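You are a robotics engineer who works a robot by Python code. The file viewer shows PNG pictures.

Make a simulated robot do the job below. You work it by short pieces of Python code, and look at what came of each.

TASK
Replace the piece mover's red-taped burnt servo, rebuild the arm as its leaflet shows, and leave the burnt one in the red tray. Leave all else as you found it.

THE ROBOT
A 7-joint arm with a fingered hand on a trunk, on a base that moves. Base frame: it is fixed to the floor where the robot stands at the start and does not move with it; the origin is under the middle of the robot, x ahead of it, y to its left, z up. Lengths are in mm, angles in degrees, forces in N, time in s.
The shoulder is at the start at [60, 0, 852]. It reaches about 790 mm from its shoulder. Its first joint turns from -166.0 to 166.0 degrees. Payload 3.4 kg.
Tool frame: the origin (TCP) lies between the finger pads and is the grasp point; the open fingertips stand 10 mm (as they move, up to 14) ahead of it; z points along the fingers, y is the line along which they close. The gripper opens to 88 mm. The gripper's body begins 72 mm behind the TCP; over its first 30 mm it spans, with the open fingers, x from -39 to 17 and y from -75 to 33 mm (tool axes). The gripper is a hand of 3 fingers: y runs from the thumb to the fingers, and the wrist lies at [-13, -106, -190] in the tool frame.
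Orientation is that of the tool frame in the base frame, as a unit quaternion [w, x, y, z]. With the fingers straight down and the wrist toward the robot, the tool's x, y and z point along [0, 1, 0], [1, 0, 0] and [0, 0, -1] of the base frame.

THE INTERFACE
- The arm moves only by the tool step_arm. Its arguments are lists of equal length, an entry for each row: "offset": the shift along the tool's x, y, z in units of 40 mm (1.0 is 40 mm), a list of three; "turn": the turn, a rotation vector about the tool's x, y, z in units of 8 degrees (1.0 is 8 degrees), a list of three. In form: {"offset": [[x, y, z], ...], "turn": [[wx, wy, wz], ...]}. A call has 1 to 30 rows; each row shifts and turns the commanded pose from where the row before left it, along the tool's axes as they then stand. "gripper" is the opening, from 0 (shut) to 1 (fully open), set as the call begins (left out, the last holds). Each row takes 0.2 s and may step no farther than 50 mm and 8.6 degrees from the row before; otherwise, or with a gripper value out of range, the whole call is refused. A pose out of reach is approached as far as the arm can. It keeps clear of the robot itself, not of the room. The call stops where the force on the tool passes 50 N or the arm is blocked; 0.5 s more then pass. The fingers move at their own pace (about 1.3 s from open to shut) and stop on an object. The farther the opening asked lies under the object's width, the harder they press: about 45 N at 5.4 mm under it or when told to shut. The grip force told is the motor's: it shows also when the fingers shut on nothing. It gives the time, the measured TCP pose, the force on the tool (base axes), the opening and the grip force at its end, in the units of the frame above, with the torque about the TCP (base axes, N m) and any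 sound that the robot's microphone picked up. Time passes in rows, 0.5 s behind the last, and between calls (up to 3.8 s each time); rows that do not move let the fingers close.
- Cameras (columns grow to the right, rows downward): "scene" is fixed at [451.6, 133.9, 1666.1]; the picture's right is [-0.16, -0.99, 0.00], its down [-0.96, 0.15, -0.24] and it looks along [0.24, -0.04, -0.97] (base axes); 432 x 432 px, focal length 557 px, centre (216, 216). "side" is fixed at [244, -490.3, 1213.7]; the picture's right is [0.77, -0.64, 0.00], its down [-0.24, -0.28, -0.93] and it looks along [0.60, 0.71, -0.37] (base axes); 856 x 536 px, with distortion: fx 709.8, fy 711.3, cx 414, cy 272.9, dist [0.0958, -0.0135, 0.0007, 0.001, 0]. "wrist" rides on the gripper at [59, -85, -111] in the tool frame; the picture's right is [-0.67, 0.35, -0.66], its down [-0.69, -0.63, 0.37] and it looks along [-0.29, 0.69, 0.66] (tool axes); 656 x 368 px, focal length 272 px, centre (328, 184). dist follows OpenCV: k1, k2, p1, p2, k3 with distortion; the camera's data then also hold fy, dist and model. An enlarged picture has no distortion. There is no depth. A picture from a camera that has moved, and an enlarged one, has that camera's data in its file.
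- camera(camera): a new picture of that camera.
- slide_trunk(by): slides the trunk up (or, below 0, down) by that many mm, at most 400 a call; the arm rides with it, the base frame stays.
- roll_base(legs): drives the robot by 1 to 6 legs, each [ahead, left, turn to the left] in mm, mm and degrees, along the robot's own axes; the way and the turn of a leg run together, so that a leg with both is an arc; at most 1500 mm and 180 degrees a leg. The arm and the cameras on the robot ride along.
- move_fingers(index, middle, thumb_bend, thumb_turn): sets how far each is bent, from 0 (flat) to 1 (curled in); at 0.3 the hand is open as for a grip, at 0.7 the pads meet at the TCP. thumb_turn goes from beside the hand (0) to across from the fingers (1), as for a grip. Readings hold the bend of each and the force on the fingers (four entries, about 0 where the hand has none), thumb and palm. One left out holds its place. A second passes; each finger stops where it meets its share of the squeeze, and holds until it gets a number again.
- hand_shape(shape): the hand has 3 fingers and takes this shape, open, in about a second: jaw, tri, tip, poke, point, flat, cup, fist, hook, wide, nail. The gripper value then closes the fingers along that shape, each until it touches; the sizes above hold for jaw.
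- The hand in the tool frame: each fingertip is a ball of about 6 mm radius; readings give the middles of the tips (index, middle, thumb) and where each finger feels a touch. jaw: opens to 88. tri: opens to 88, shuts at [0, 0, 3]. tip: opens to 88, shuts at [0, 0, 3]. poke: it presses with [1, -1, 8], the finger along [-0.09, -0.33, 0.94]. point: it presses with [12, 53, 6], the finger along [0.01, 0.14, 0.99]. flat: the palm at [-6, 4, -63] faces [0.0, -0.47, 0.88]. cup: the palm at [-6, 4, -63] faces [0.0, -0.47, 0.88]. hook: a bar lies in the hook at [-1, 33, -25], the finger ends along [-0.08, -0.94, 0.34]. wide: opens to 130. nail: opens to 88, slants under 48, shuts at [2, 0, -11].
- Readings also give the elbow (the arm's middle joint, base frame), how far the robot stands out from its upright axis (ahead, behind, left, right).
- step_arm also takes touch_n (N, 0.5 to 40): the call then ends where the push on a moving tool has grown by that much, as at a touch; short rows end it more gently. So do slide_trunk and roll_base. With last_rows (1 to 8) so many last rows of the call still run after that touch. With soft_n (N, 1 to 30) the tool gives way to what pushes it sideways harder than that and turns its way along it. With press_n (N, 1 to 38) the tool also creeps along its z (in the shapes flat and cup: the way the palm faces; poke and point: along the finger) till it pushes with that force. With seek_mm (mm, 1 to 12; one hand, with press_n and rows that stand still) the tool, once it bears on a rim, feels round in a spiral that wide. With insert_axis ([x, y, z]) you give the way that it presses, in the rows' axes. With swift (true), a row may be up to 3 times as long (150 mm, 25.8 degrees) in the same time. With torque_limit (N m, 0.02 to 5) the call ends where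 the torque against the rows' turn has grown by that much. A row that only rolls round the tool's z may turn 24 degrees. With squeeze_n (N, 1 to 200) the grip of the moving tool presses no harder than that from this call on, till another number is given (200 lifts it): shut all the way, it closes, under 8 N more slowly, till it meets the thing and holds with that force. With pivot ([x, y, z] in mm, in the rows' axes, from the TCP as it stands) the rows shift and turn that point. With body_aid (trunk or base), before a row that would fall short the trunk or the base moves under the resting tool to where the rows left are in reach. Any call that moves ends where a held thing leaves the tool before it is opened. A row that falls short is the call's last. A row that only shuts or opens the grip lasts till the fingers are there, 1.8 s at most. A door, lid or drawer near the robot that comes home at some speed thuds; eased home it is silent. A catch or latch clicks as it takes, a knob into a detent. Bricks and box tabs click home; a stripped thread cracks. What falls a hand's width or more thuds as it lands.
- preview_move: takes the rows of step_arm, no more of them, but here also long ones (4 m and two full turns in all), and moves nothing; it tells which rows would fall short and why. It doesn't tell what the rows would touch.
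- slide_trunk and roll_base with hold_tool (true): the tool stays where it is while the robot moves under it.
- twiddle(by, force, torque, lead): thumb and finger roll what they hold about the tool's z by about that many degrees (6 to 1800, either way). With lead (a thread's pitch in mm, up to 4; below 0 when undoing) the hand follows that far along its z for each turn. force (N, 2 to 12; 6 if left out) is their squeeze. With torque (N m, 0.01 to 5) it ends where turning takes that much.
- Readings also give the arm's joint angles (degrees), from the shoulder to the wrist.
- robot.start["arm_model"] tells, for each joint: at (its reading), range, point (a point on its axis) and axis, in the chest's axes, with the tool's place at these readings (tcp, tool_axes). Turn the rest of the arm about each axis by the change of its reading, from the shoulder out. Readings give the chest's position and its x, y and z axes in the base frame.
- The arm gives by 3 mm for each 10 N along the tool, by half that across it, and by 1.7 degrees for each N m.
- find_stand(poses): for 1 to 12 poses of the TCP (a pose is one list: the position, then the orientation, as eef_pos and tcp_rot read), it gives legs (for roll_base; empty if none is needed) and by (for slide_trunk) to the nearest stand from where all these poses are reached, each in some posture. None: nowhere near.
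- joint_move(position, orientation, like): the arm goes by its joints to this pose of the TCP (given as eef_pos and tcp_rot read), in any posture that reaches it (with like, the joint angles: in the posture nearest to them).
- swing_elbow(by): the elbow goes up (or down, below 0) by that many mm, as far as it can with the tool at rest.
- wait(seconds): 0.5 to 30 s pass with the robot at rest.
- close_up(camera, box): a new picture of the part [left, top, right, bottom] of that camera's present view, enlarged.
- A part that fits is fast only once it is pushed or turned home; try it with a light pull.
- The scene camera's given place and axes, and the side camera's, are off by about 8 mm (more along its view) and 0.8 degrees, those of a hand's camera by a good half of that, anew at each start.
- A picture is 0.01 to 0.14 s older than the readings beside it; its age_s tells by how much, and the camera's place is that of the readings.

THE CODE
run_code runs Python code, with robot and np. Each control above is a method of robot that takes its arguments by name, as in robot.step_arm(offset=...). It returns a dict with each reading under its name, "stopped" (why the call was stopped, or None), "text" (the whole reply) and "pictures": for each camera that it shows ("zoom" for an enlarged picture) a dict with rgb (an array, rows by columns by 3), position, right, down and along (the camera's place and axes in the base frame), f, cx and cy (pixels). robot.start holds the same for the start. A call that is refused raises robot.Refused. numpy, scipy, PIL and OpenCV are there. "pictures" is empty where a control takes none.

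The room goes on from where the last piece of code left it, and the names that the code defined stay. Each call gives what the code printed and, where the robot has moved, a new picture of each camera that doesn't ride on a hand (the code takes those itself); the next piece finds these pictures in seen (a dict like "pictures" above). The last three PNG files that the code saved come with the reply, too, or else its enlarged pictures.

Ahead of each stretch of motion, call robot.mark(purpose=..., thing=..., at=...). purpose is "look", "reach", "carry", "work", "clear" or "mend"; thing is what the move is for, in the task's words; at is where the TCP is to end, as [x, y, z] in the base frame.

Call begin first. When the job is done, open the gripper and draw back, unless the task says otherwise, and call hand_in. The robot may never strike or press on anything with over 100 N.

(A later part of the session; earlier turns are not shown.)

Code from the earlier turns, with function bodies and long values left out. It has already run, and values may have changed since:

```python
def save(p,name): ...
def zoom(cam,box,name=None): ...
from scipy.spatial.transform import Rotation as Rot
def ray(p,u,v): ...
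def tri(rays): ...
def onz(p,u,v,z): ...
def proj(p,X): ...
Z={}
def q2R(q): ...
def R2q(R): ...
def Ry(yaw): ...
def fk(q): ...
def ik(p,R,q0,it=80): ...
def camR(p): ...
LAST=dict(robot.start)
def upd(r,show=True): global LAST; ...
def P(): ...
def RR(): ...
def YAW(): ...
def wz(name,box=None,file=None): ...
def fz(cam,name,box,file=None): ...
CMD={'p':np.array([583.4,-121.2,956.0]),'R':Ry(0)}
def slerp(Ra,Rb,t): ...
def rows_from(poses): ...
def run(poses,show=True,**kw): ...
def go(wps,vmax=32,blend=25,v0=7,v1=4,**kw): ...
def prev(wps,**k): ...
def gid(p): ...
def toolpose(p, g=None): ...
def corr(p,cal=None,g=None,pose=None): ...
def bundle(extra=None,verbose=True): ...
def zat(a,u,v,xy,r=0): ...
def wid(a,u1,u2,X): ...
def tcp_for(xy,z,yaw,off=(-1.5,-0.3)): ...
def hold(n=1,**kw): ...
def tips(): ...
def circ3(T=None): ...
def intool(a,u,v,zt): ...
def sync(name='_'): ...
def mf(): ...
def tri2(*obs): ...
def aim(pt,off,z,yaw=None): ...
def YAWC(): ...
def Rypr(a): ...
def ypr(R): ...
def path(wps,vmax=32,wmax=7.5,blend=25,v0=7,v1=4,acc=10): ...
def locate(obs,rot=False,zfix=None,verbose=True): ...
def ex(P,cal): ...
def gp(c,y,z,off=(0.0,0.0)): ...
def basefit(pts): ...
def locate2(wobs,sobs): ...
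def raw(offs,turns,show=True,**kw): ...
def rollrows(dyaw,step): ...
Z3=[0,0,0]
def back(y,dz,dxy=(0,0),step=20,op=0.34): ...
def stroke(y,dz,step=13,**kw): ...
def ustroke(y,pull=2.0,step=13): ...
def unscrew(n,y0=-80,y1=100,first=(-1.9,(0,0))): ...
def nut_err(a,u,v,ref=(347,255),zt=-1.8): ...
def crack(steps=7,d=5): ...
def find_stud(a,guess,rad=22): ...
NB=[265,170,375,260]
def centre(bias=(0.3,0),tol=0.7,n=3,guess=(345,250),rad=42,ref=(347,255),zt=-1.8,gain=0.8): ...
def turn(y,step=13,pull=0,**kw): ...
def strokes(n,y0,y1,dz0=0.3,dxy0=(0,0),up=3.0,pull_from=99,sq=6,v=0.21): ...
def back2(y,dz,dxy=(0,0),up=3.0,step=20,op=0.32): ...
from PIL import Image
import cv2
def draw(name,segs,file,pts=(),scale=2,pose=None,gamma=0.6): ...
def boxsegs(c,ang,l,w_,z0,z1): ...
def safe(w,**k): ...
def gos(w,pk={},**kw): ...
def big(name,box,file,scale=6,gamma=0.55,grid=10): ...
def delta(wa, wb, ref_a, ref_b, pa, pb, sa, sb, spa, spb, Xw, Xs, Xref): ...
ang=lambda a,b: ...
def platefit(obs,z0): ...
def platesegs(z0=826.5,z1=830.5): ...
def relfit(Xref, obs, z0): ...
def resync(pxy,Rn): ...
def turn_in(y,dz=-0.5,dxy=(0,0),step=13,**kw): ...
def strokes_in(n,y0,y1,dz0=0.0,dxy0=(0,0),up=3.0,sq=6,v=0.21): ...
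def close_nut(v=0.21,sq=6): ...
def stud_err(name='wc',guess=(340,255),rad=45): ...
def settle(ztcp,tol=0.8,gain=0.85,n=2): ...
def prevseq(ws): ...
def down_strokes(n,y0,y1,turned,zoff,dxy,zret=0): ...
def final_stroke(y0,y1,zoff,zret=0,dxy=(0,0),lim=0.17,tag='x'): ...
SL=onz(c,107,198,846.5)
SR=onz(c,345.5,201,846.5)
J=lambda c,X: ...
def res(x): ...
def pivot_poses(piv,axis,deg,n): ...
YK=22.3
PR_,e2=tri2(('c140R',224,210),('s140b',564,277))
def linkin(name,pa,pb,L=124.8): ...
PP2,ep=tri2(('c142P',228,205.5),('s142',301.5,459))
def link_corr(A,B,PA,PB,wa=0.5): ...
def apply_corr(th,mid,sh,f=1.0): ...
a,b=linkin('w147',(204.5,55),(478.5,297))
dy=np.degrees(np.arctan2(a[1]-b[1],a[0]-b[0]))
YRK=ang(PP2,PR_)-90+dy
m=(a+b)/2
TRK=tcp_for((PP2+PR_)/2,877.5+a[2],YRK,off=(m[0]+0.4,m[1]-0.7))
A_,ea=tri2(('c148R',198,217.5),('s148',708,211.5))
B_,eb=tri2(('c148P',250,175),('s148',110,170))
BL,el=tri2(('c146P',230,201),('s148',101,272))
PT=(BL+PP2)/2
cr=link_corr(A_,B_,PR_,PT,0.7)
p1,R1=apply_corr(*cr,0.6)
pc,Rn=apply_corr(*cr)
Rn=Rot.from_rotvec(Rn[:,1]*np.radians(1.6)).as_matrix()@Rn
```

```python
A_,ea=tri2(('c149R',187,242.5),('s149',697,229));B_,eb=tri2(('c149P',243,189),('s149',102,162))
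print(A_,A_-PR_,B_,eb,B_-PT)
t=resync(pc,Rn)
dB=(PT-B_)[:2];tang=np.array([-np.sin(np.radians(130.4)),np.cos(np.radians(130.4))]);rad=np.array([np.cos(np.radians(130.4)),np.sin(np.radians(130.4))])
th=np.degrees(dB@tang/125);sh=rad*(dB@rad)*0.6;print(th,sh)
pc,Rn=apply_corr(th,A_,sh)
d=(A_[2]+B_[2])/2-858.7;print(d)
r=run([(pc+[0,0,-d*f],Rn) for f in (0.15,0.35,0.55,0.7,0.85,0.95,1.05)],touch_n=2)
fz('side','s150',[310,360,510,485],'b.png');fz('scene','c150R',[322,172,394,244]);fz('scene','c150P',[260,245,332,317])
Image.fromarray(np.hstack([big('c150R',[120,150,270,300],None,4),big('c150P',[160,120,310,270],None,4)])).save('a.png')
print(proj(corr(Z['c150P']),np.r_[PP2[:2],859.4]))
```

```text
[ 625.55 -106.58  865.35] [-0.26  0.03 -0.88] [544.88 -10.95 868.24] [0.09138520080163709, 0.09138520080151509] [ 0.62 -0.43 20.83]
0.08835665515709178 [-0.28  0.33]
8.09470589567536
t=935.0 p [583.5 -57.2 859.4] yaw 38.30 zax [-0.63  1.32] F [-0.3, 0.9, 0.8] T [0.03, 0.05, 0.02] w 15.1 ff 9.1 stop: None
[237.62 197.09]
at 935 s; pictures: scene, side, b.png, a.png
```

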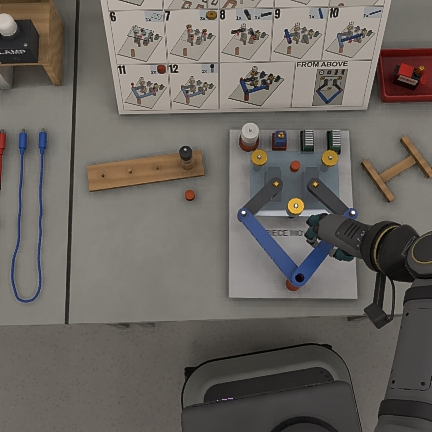

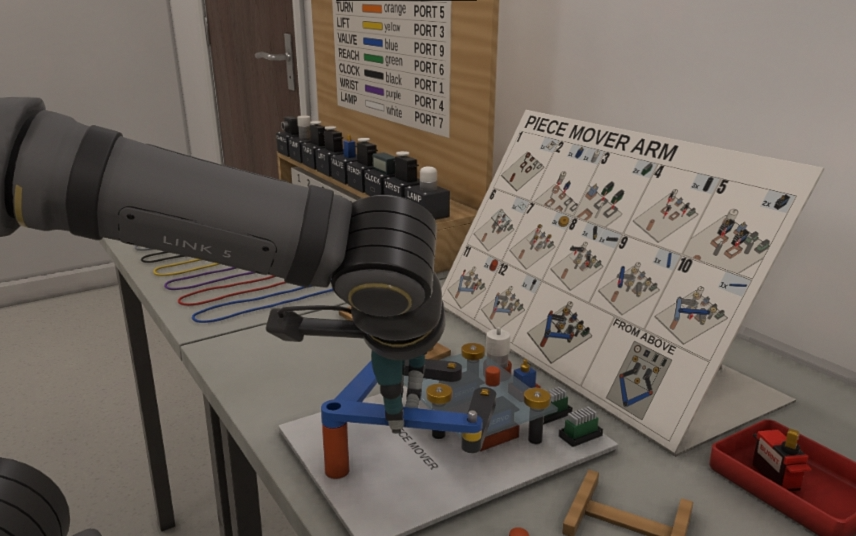

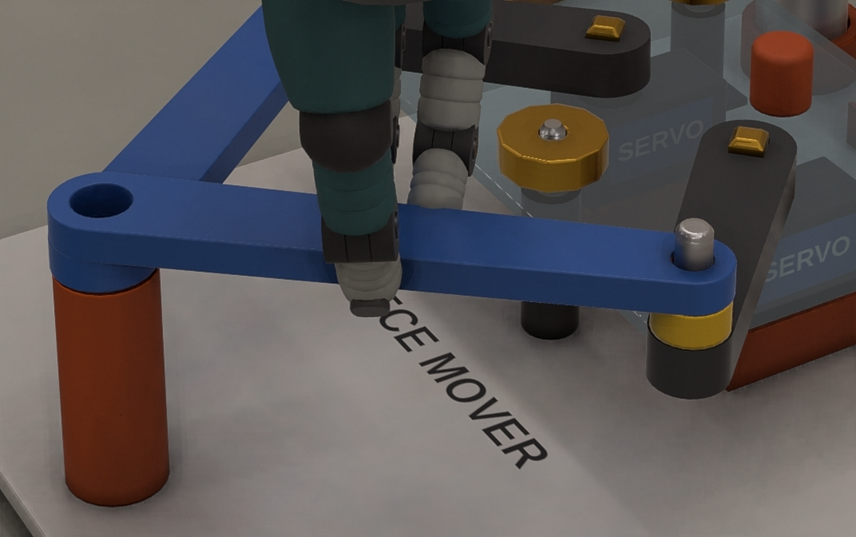

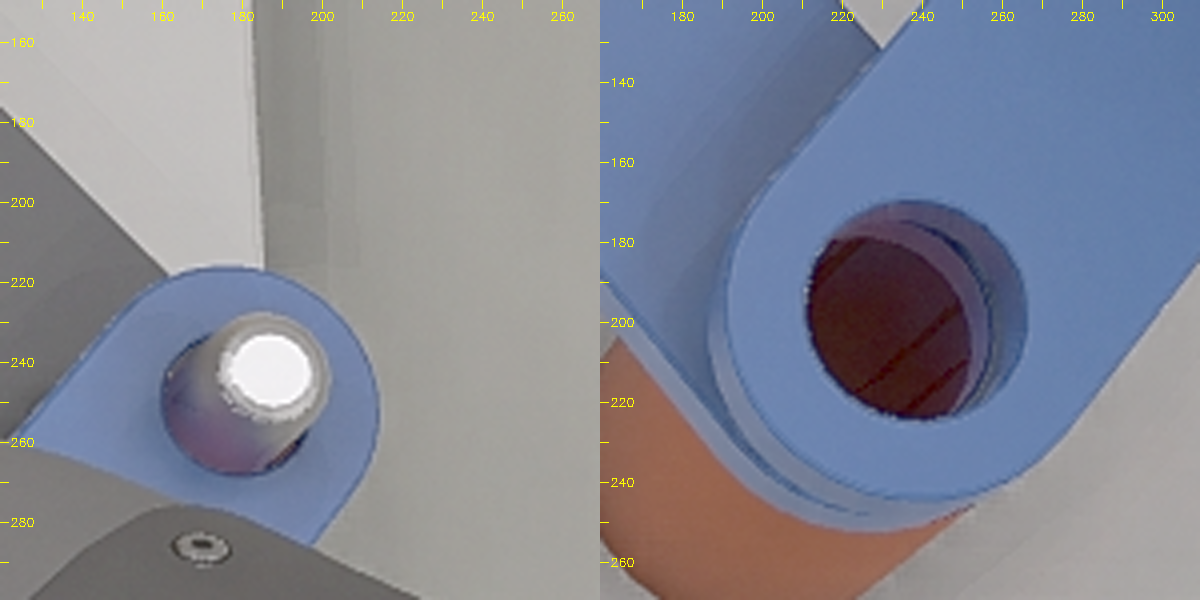

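```python
CR=onz(corr(Z['c128']),217.5,75,793);print(CR)
pc=CMD['p'].copy();a0=ypr(CMD['R'])
robot.mark(purpose='clear',thing='right link',at=[float(pc[0]),float(pc[1]),890.])
hold(2,gripper=0.33)
GCR=tcp_for(CR,791.8,10,off=(-0.3,0.6))
robot.mark(purpose='reach',thing='red cap',at=[float(a) for a in GCR])
gos([((pc[0],pc[1],893),a0),((603,-165,890),15),(np.r_[GCR[:2],850],10),(GCR+[0,0,2.5],10)],pk=dict(blend=16))
wz('w151',NB,'a.png');print(toolpose(Z['w151'])[0])
fz('scene','c151P',[260,245,332,317]);fz('scene','c151R',[322,172,394,244]);fz('scene','c151L',[208,177,280,249])
Image.fromarray(np.hstack([big('c151L',[150,150,300,300],None,3),big('c151P',[160,120,310,270],None,3),big('c151R',[120,150,270,300],None,3)])).save('b.png')
print([k for k in Z if k[0]=='w' and k[1:3].rstrip('fb').isdigit() and int(k[1:3].rstrip('fb'))<20 and len(k)<=4 and not k[1:].isdigit() or k[0]=='w' and k[1:].isdigit() and int(k[1:])<20])
```

```text
[ 610.87 -176.95  793.  ]
t=936.6 p [583.6 -57.  859.3] yaw 38.30 zax [-0.63  1.32] F [0.3, -1.1, 0.0] T [0.02, 0.02, -0.02] w 27.1 ff 0.1 stop: None
t=939.4 p [ 610.9 -177.4  793.3] yaw 10.30 zax [-0.23 -0.1 ] F [-0.5, 0.6, 1.1] T [-0.03, -0.02, 0.02] w 27.1 ff 0.1 stop: None
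[ 610.71 -177.47  794.28]
['w0', 'w0b', 'w00', 'w1', 'w1b', 'w2', 'w2b', 'w3', 'w3b', 'w4', 'w5b', 'w6', 'w7b', 'w8', 'w9', 'w10', 'w11', 'w11f', 'w12', 'w13', 'w13b', 'w14', 'w15', 'w15f', 'w15b', 'w16', 'w17', 'w17b', 'w18f', 'w18', 'w19', 'w19a', 'w19b']
at 939 s; pictures: scene, side, a.png, b.png
```

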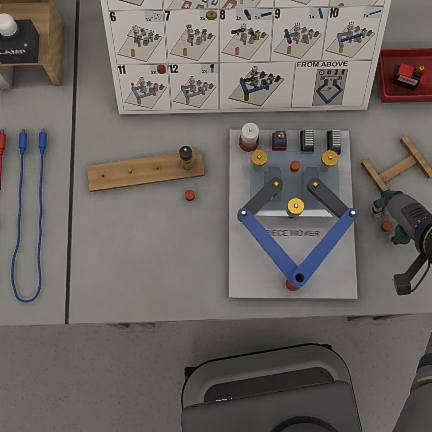

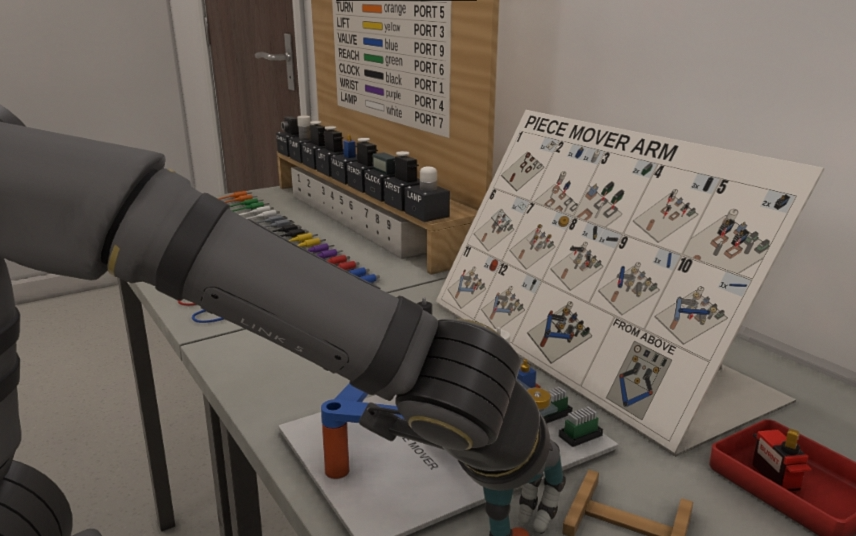

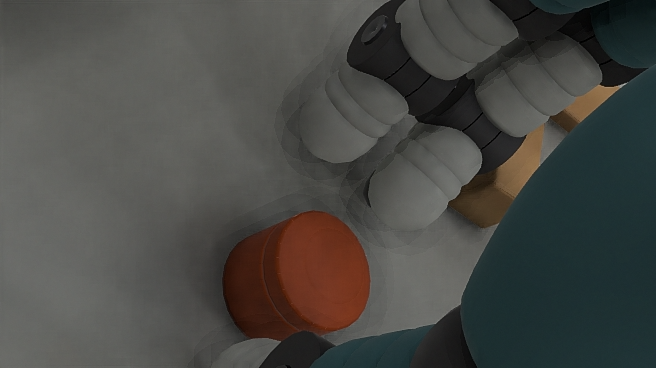

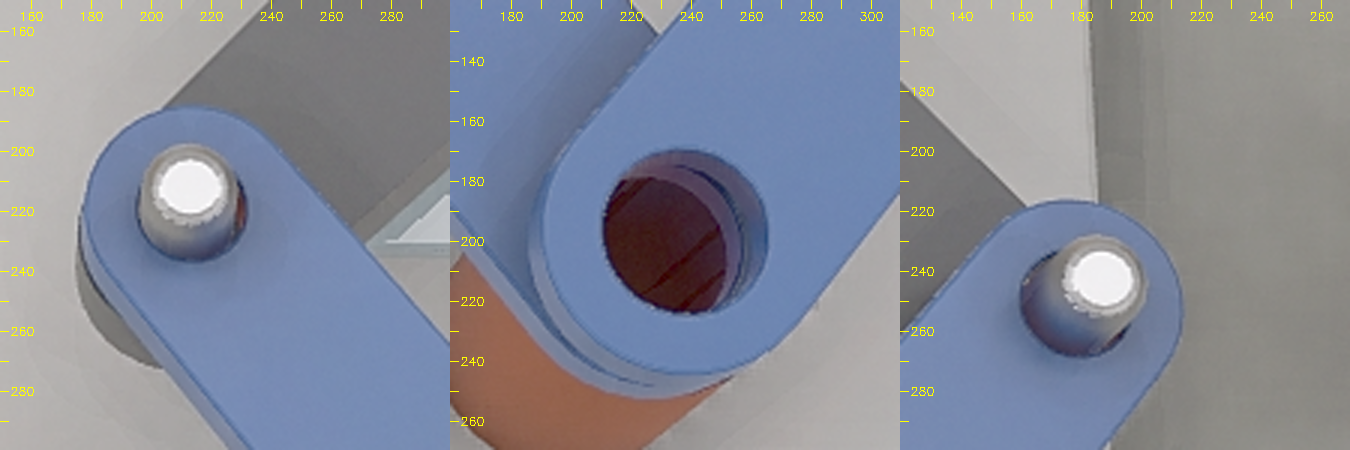

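```python
e=intool('w151',323.5,272,1.1)-[-0.2,1.5,-1.4];print(e)
raw([e*[0.5,0.5,0.55]/40,e*[0.4,0.4,0.45]/40],[Z3]*2,show=False)
wz('w152a',NB,'b.png')
hold(4,gripper=0.098,squeeze_n=8);tips()
wz('w152',NB,'a.png');print(toolpose(Z['w152'])[0])
```

```text
[ 0.78 -2.63  2.5 ]
t=941.7 p [ 608.7 -175.9  793.1] yaw 10.30 zax [-0.15 -0.18] F [-0.5, -0.7, -0.8] T [0.06, 0.02, -0.01] w 10.6 ff 5.5 stop: None
tips [[7.1, 8.9, 3.2], [-7.1, 10.9, 3.2], [0.7, -11.2, 1.5]] ff [2.1, 3.2, 0.0, 0.0, 4.7, 0.0]
[ 608.55 -176.12  793.08]
at 942 s; pictures: scene, side, b.png, a.png
```

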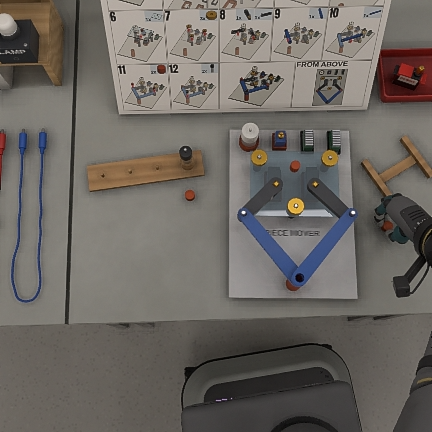

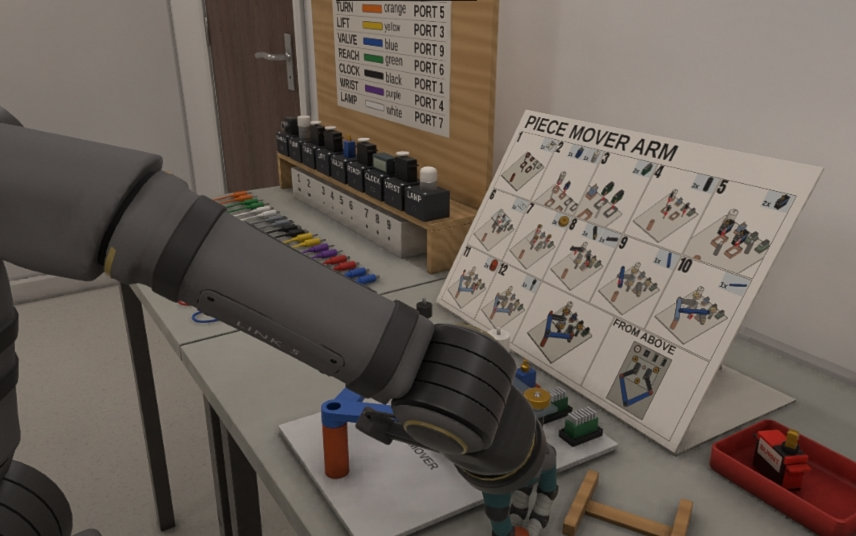

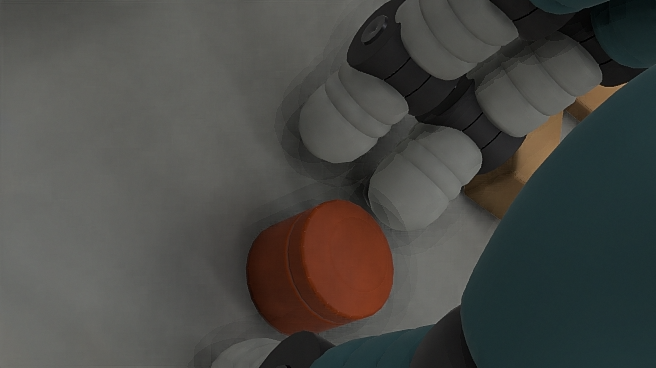

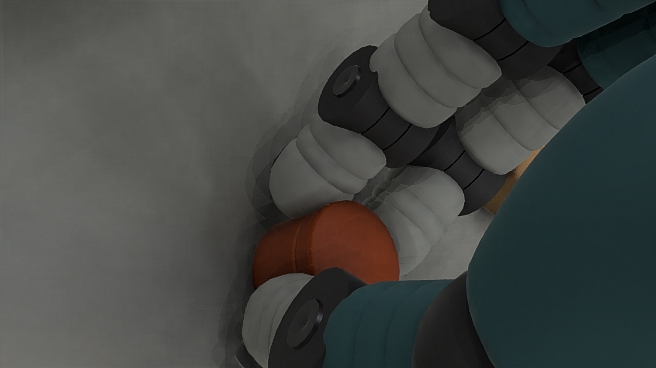

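```python
PRn=onz(corr(Z['c151R']),186.5,242,866.2);print(PRn,PR_)
TC=tcp_for(PRn,881,10,off=(-0.6,0.6))
robot.mark(purpose='carry',thing='red cap',at=[float(TC[0]),float(TC[1]),870.])
pc=CMD['p'].copy()
gos([((pc[0],pc[1],865),10),((615,-150,895),10),(np.r_[TC[:2],895],10),(TC,10)],pk=dict(blend=14,acc=7))
tips()
wz('w153',NB);Image.fromarray(big('w153',[120,170,420,368],None,4)).save('a.png')
fz('side','s153',[432,380,512,445]);Image.fromarray(big('s153',[250,80,650,480],None,2,grid=20)).save('b.png')
fz('scene','c153R',[322,172,394,244],'c.png');print(toolpose(Z['w153'])[0])
```

```text
[ 625.53 -106.25  866.2 ] [ 625.81 -106.61  866.23]
t=944.2 p [ 624.5 -106.   881.2] yaw 10.23 zax [-0.18  0.15] F [0.0, 0.2, 0.0] T [-0.02, -0.03, 0.05] w 8.7 ff 3.6 stop: None
tips [[7.1, 8.9, 3.2], [-7.1, 10.9, 3.2], [2.3, -11.5, 3.2]] ff [1.3, 2.4, 0.0, 0.0, 2.7, 0.0]
[ 625.02 -105.63  881.  ]
at 944 s; pictures: scene, side, a.png, b.png, c.png
```

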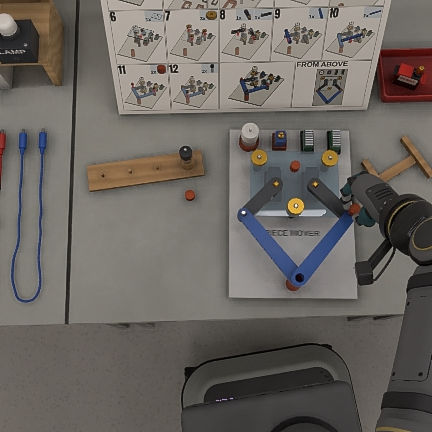

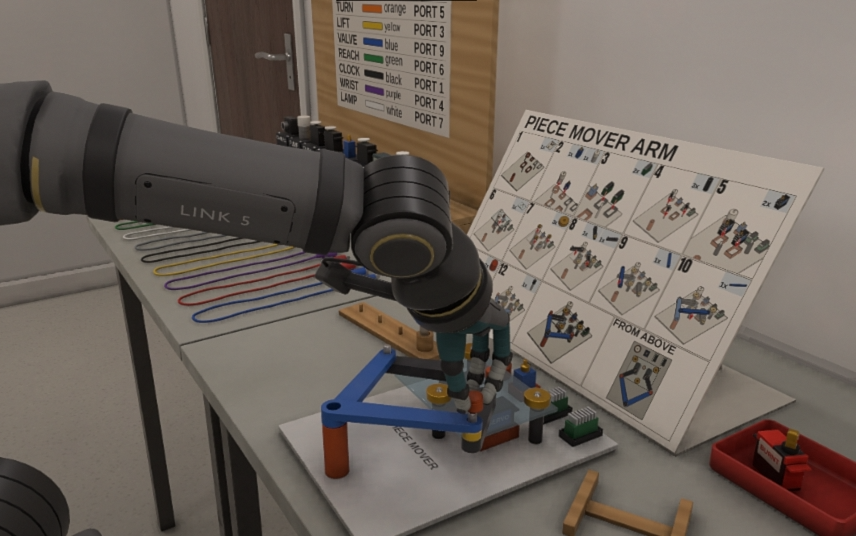

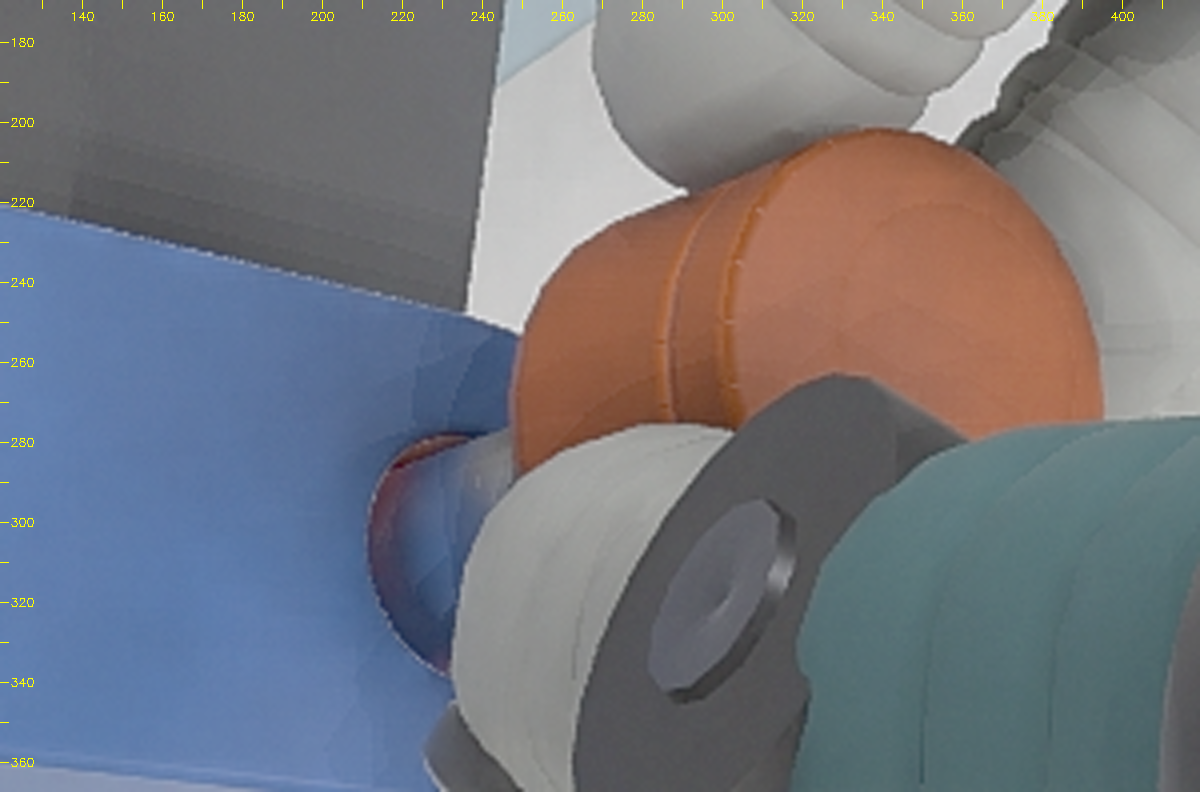

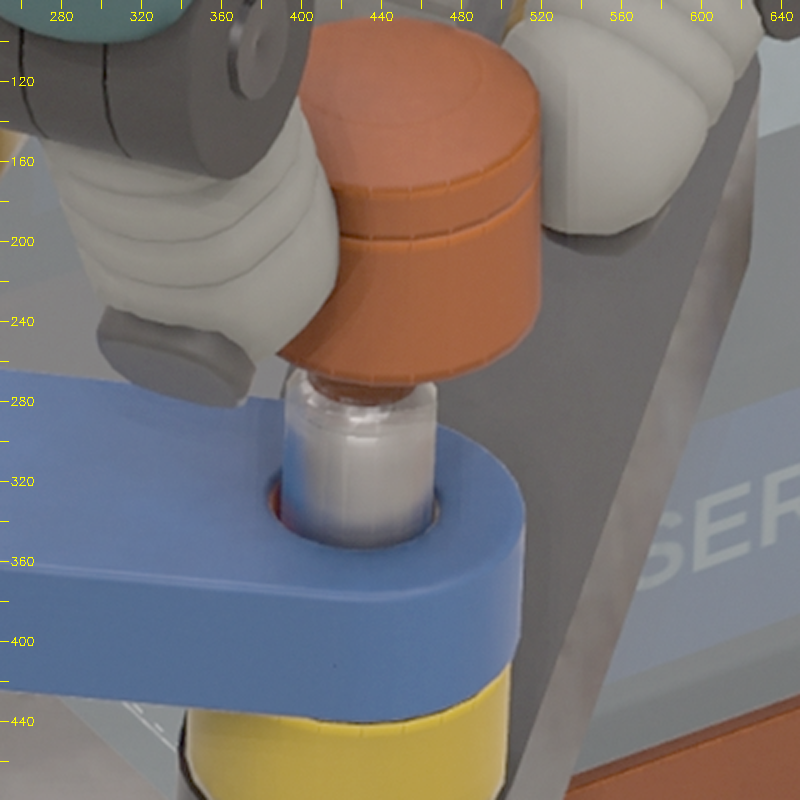

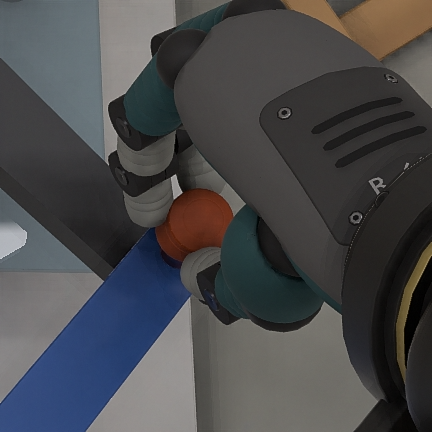

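```python
Image.fromarray(big('c153R',[140,170,260,290],None,6)).save('a.png')
x=relfit(PRn,[('c153R',(201,219.5),(186.5,242)),('s153',(443,132),(429.5,273))],882)
x=relfit(PRn,[('c153R',(190,231.5),(186.5,242)),('s153',(443,227),(429.5,273))],870)
x=relfit(PRn,[('w153',(347.5,262),(235,309),np.r_[PRn[:2]+[-0.1,0.3],858]),('s153',(443,132),(429.5,273))],882)
```

```text
dx dy z [  1.46   0.15 882.62] res [ 0.02 -0.05 -0.05  0.02]
dx dy z [  1.53  -0.05 871.15] res [ 0.06 -0.15 -0.15  0.06]
dx dy z [  1.26   0.16 882.41] res [ 0.3  -0.18 -0.22  0.27]
at 944 s; pictures: a.png
```

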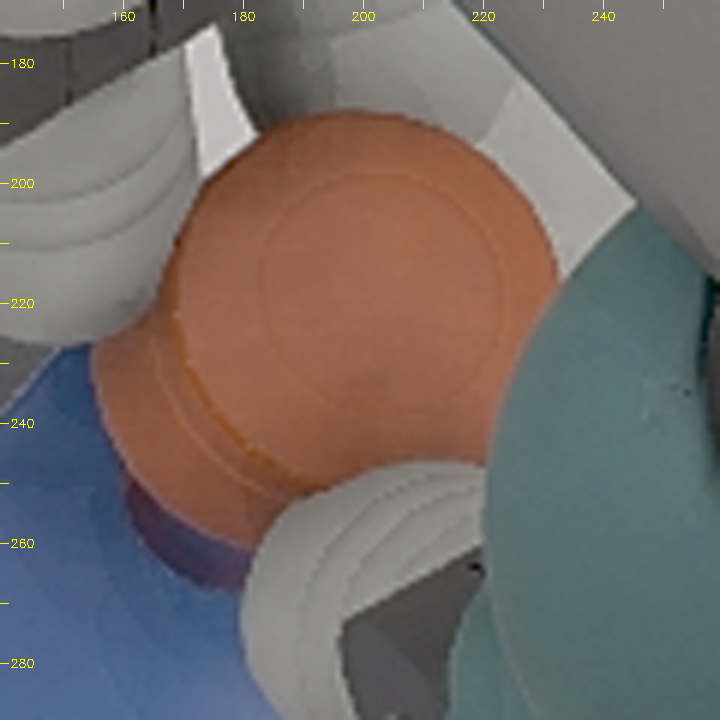

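```python
pc=CMD['p'].copy();Rn=CMD['R'].copy();sh=np.array([-1.4,-0.1,0])
r=run([(pc+sh+[0,0,-1],Rn)]+[(pc+sh+[0,0,-1-1.7*i],Rn) for i in range(1,9)],touch_n=2.5)
tips();print([l for l in LAST['text'].split('\n') if 'sound' in l or 'click' in l])
fz('side','s154',[432,380,512,445]);Image.fromarray(big('s154',[250,80,650,480],None,2,grid=20)).save('b.png')
wz('w154',NB,'a.png')
```

```text
t=946.9 p [ 622.7 -106.2  867. ] yaw 10.23 zax [-0.18  0.15] F [-1.1, -0.7, 2.2] T [-0.02, -0.01, 0.0] w 10.4 ff 7.6 stop: stopped in row 9: the force on the tool changed by as much as was asked; the commanded pose now lies on the row's line, as far along as the tool got
STOPPED stopped in row 9: the force on the tool changed by as much as was asked; the commanded pose now lies on the row's line, as far along as the tool got
tips [[7.0, 8.9, 3.5], [-8.1, 9.7, 3.8], [-0.2, -10.6, 1.8]] ff [1.6, 4.4, 0.1, 0.0, 6.3, 0.2]
[]
at 947 s; pictures: scene, side, b.png, a.png
```

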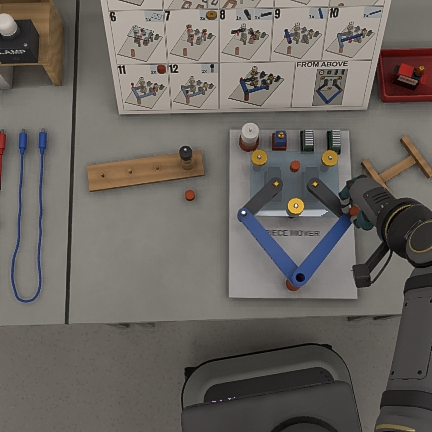

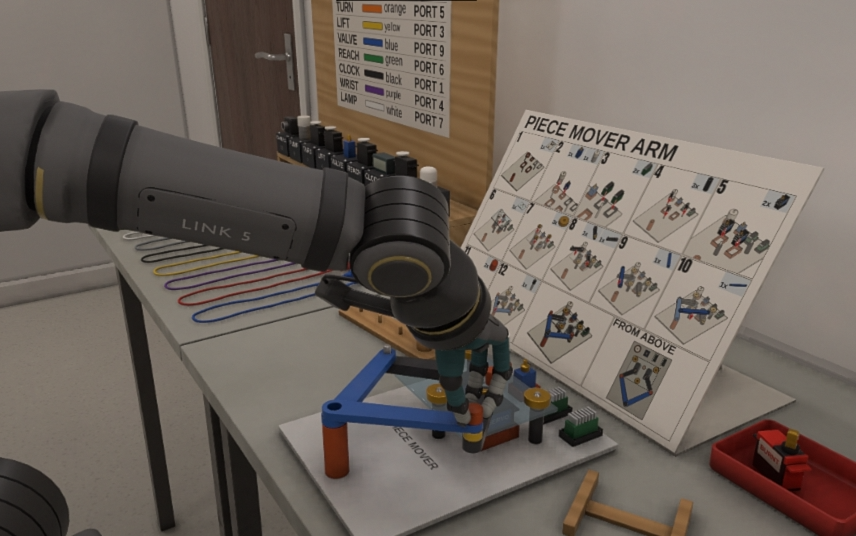

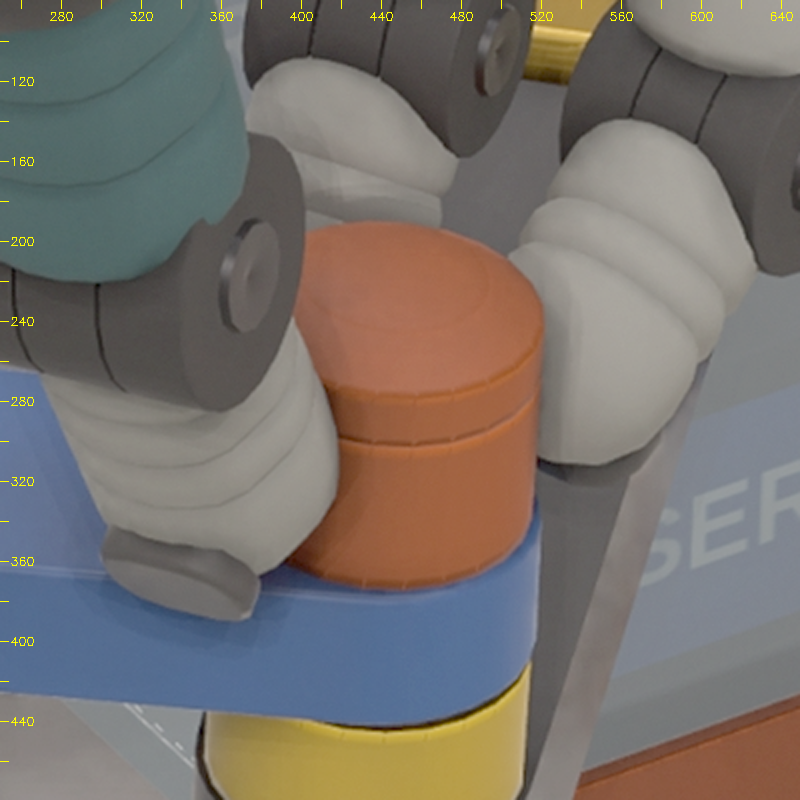

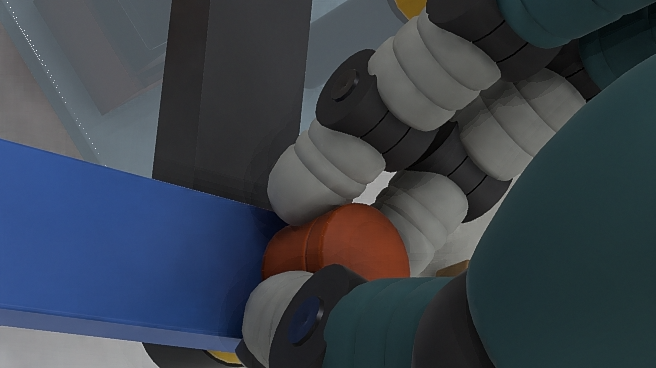

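```python
print(LAST['text'])
t=resync(pc+sh,Rn)
robot.mark(purpose='work',thing='red cap',at=[float(CMD['p'][0]),float(CMD['p'][1]),866.])
pc=CMD['p'].copy()
r=run([(pc+[-0.3,-0.1,-0.7*i],Rn) for i in range(1,6)],touch_n=6,gripper=0.085,squeeze_n=11)
print(LAST['text'])
fz('side','s155',[432,380,512,445]);Image.fromarray(big('s155',[250,80,650,480],None,2,grid=20)).save('b.png')
```

```text
clock: 946.9
eef_pos: [622.7, -106.2, 867.0]
tcp_rot: [-0.002, 0.641, 0.767, 0.0]
contact_force: [-1.1, -0.7, 2.2]
torque: [-0.02, -0.01, 0.0]
gripper_width: 10.4
finger_force: 7.6
shape: tri
bend: [0.69, 0.66, 0.65, 1.0]
finger forces: [1.6, 4.4, 0.1, 0.0, 6.3, 0.2]
fingertips: [[7.0, 8.9, 3.5], [-8.1, 9.7, 3.8], [-0.2, -10.6, 1.8]]
touch: [[4.2, 4.9, 3.3], [-5.9, 6.7, 1.5], [-0.6, -6.8, 1.1]]
joint angles: [32.3, -9.5, 2.3, 115.9, 31.9, 48.5, -56.2]
elbow: [257.5, 15.4, 1113.9]
joints allow a turn about the tool's z of: [160.0, -110.0]
trunk travel left (down, up): [-323.0, 267.0]
robot x, y, heading: [202.3, 13.4, 0.1]
stands out: [466.0, 252.0, 245.0, 244.0]
chest position: [202.8, 11.9, 849.9]
chest axes: [[1.0, 0.0, 0.0008], [0.0, 1.0, -0.0004], [-0.0008, 0.0004, 1.0]]
heard: snap
stopped in row 9: the force on the tool changed by as much as was asked; the commanded pose now lies on the row's line, as far along as the tool got
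t=948.8 p [ 622.3 -106.6  866.5] yaw 10.23 zax [0.07 0.09] F [-0.8, -0.1, 1.1] T [0.01, 0.0, -0.01] w 9.6 ff 10.7 stop: stopped in row 5: the force on the tool changed by as much as was asked; the commanded pose now lies on the row's line, as far along as the tool got
STOPPED stopped in row 5: the force on the tool changed by as much as was asked; the commanded pose now lies on the row's line, as far along as the tool got
clock: 948.8
eef_pos: [622.3, -106.6, 866.5]
tcp_rot: [0.0, 0.641, 0.767, 0.001]
contact_force: [-0.8, -0.1, 1.1]
torque: [0.01, 0.0, -0.01]
gripper_width: 9.6
finger_force: 10.7
shape: tri
bend: [0.7, 0.67, 0.66, 1.0]
finger forces: [3.6, 6.7, 0.0, 0.1, 9.6, 0.0]
fingertips: [[6.8, 6.6, 2.5], [-8.1, 9.7, 3.8], [-0.2, -10.6, 1.8]]
touch: [[3.8, 4.2, 2.8], [-5.7, 7.3, 3.2], [-1.3, -7.5, 2.6]]
joint angles: [32.2, -9.7, 2.2, 116.2, 32.0, 48.3, -56.4]
elbow: [254.9, 19.6, 1111.7]
joints allow a turn about the tool's z of: [160.0, -120.0]
trunk travel left (down, up): [-323.0, 267.0]
robot x, y, heading: [202.3, 13.4, 0.1]
stands out: [466.0, 252.0, 245.0, 244.0]
chest position: [202.8, 12.0, 849.8]
chest axes: [[1.0, 0.0001, 0.0007], [-0.0001, 1.0, -0.0004], [-0.0007, 0.0004, 1.0]]
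stopped in row 5: the force on the tool changed by as much as was asked; the commanded pose now lies on the row's line, as far along as the tool got
at 949 s; pictures: scene, side, b.png
```

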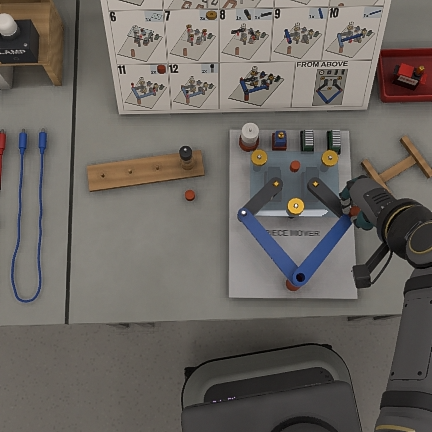

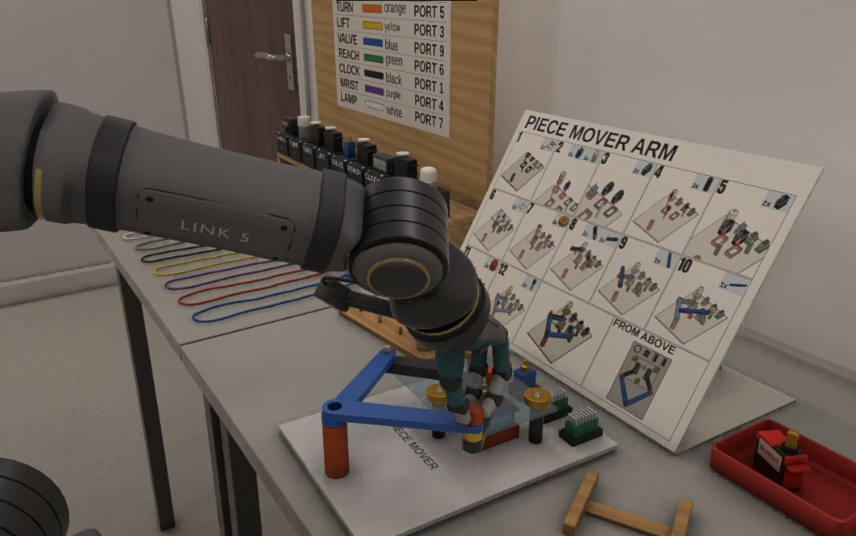

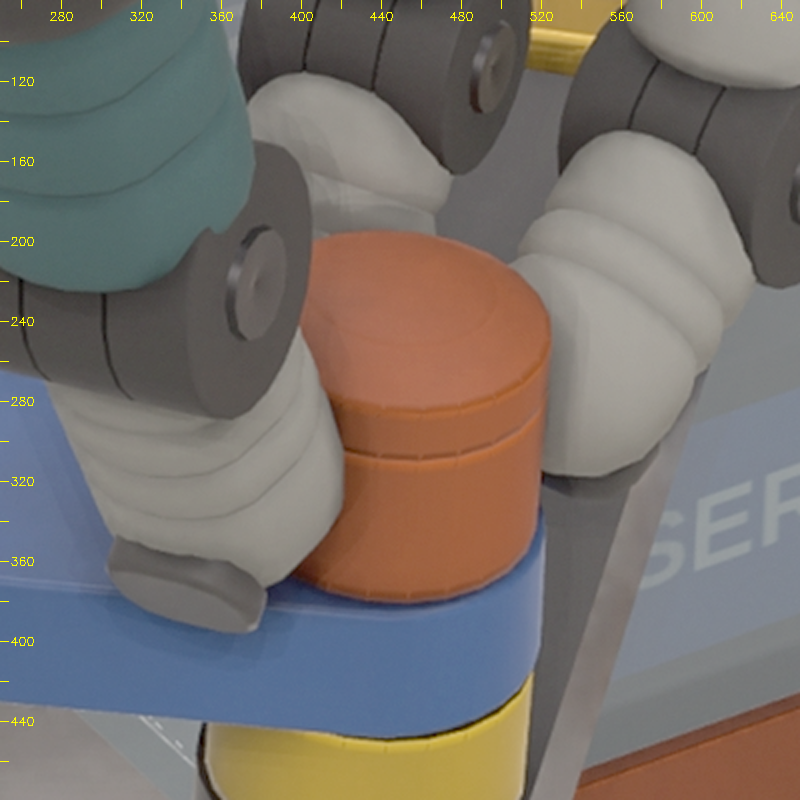

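```python
t=resync(CMD['p'],Rn);pc=CMD['p'].copy()
robot.mark(purpose='clear',thing='red cap',at=[float(pc[0]),float(pc[1]),900.])
hold(2,gripper=0.28)
fz('scene','c156C',[154,160,226,232],'c.png');fz('side','s156C',[350,330,430,395],'b.png')
fz('scene','c156P',[260,245,332,317]);Image.fromarray(big('c156P',[160,120,310,270],None,4)).save('a.png')
```

```text
t=950.2 p [ 623.7 -105.8  866.1] yaw 10.23 zax [0.07 0.09] F [-0.4, -0.1, 0.2] T [0.0, 0.02, -0.04] w 24.4 ff 0.1 stop: None
at 950 s; pictures: scene, side, c.png, b.png, a.png
```

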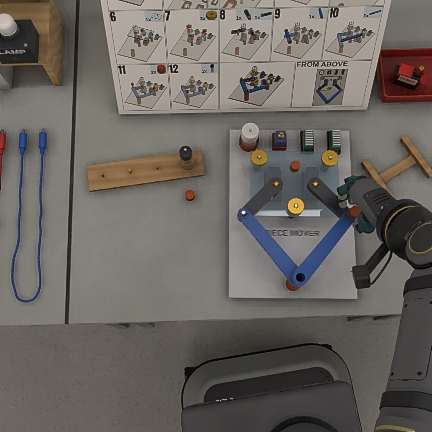

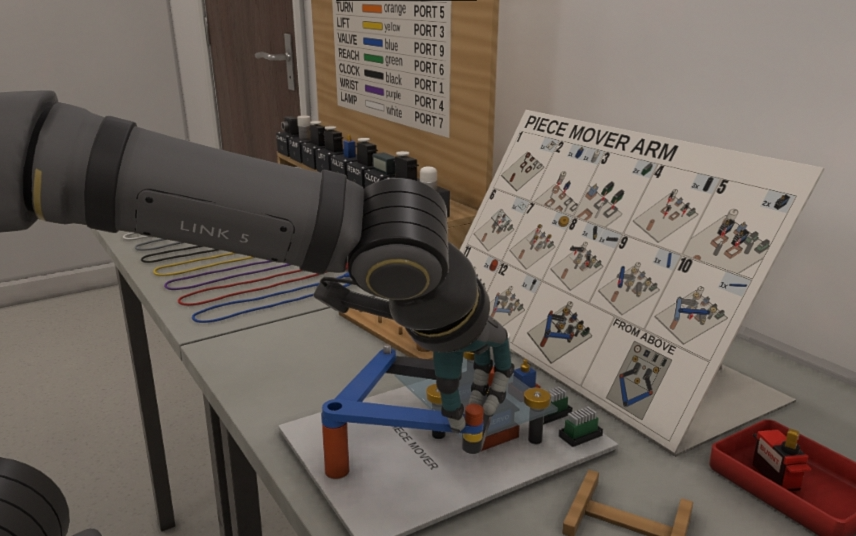

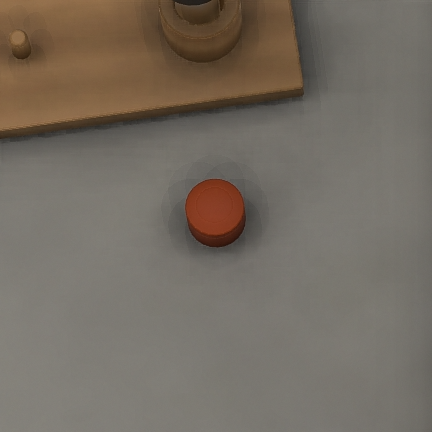

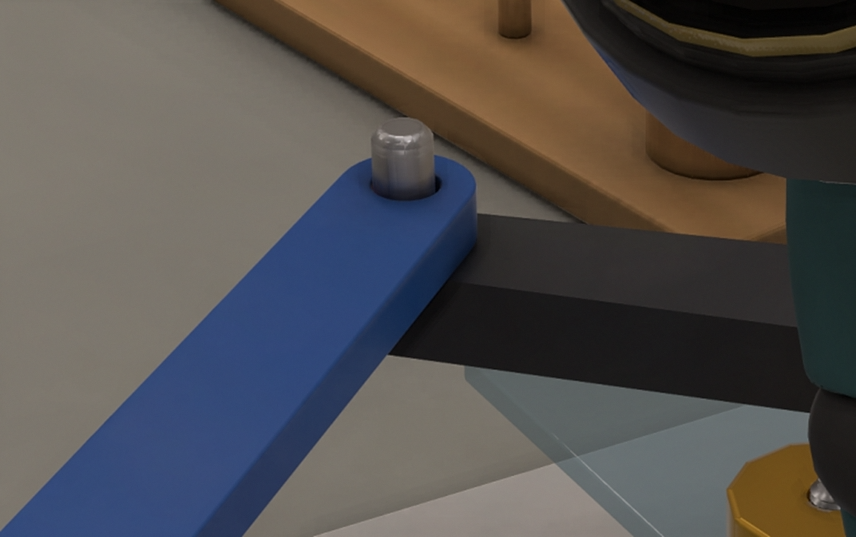

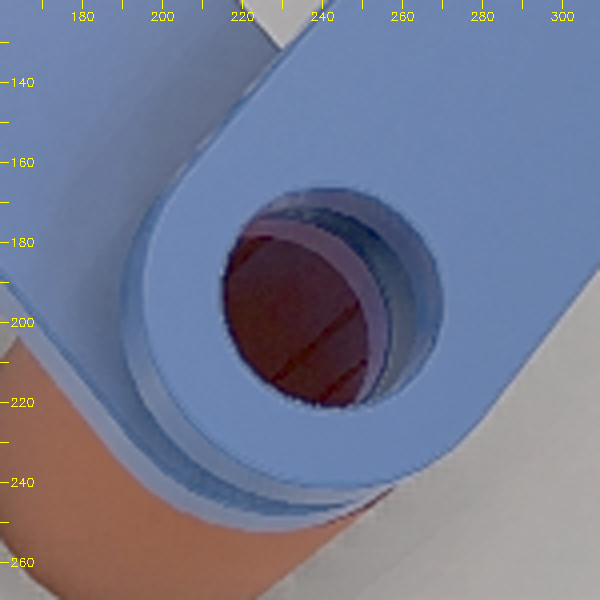

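```python
CL=onz(corr(Z['c156C']),214.5,207.5,793);print(CL)
PLn,e_=tri2(('c151L',213,211.5),('s156C',402.5,127));print(PLn,e_)
GCL=tcp_for(CL,791.8,-45,off=(-0.3,0.8))
robot.mark(purpose='reach',thing='red cap',at=[float(a) for a in GCL])
gos([((pc[0],pc[1],900),10),((680,80,895),-35),(np.r_[GCL[:2],865],-45),(GCL+[0,0,2],-45)],pk=dict(blend=18),gripper=0.31)
wz('w157',NB,'a.png');print(toolpose(Z['w157'])[0])
fz('side','s157',[432,380,512,445],'b.png')
```

```text
[712.33 126.34 793.  ]
[653.32  51.89 858.17] [0.12520491805524545, 0.12520491805492867]
t=953.6 p [712.  128.4 793.7] yaw -44.72 zax [ 0.09 -0.21] F [0.3, -0.7, 0.6] T [-0.02, 0.0, 0.01] w 27.6 ff 0.1 stop: None
[711.25 127.56 793.99]
at 954 s; pictures: scene, side, a.png, b.png
```

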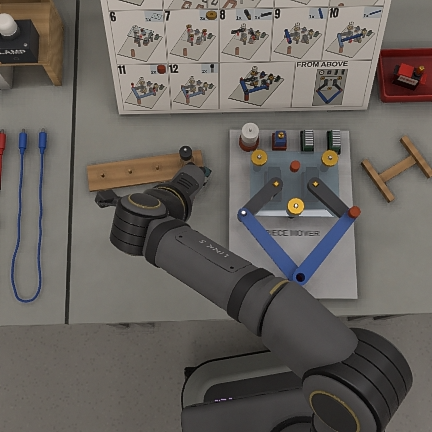

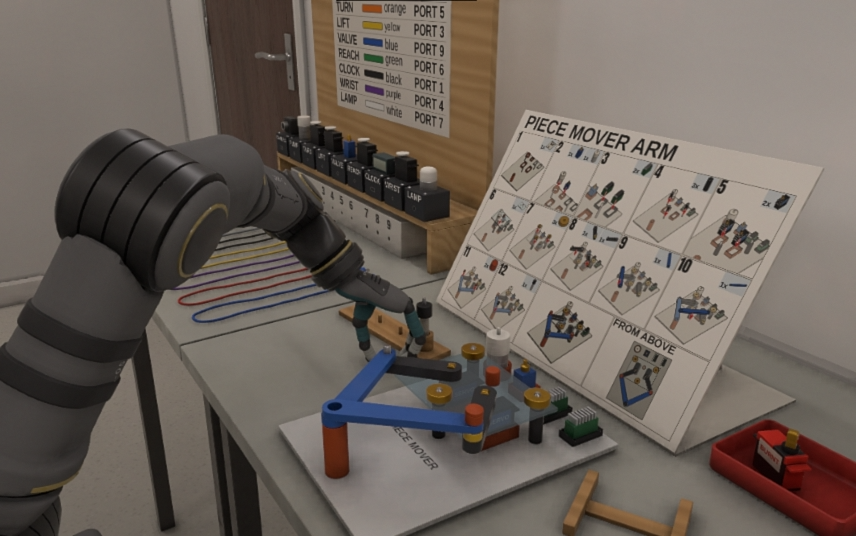

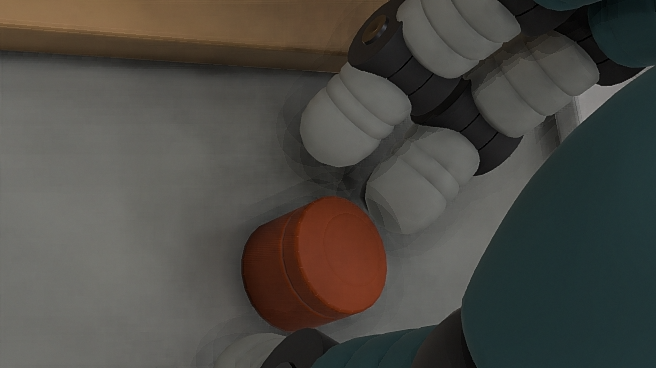

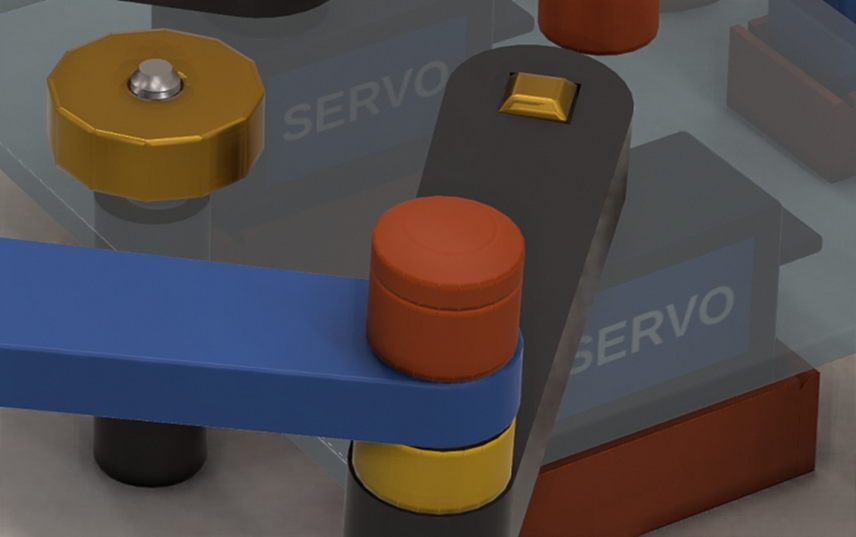

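```python
fz('side','s157b',[440,360,530,440])
Image.fromarray(np.hstack([big('s140',[330,160,530,290],None,4,grid=10),big('s157b',[330,160,530,290],None,4,grid=10)])).save('a.png')
fz('side','s157c',[370,320,490,400])
def crop_at(name,X,w=14,h=10,size=(700,500)):
    c=corr(Z[name]);uv=proj(c,X);mm=c['f']/np.linalg.norm(np.array(X)-c['position'])
    M=np.array([[size[0]/(2*w*mm),0,size[0]/2-uv[0]*size[0]/(2*w*mm)],[0,size[0]/(2*w*mm),size[1]/2-uv[1]*size[0]/(2*w*mm)]])
    im=cv2.warpAffine((255*(Z[name]['rgb']/255.)**0.55).astype(np.uint8),M,size,flags=cv2.INTER_CUBIC);cv2.putText(im,name,(5,20),0,0.7,(255,255,0),2);return im
XL0=onz(corr(Z['s28']),491,229,845);XR0=onz(corr(Z['s28']),689,389,845)
Image.fromarray(np.vstack([np.hstack([crop_at('s28',XL0),crop_at('s157c',np.r_[SL[:2],845])]),np.hstack([crop_at('s28',XR0),crop_at('s157b',np.r_[SR[:2],845])])])).save('b.png')
```

```text
at 954 s; pictures: a.png, b.png
```

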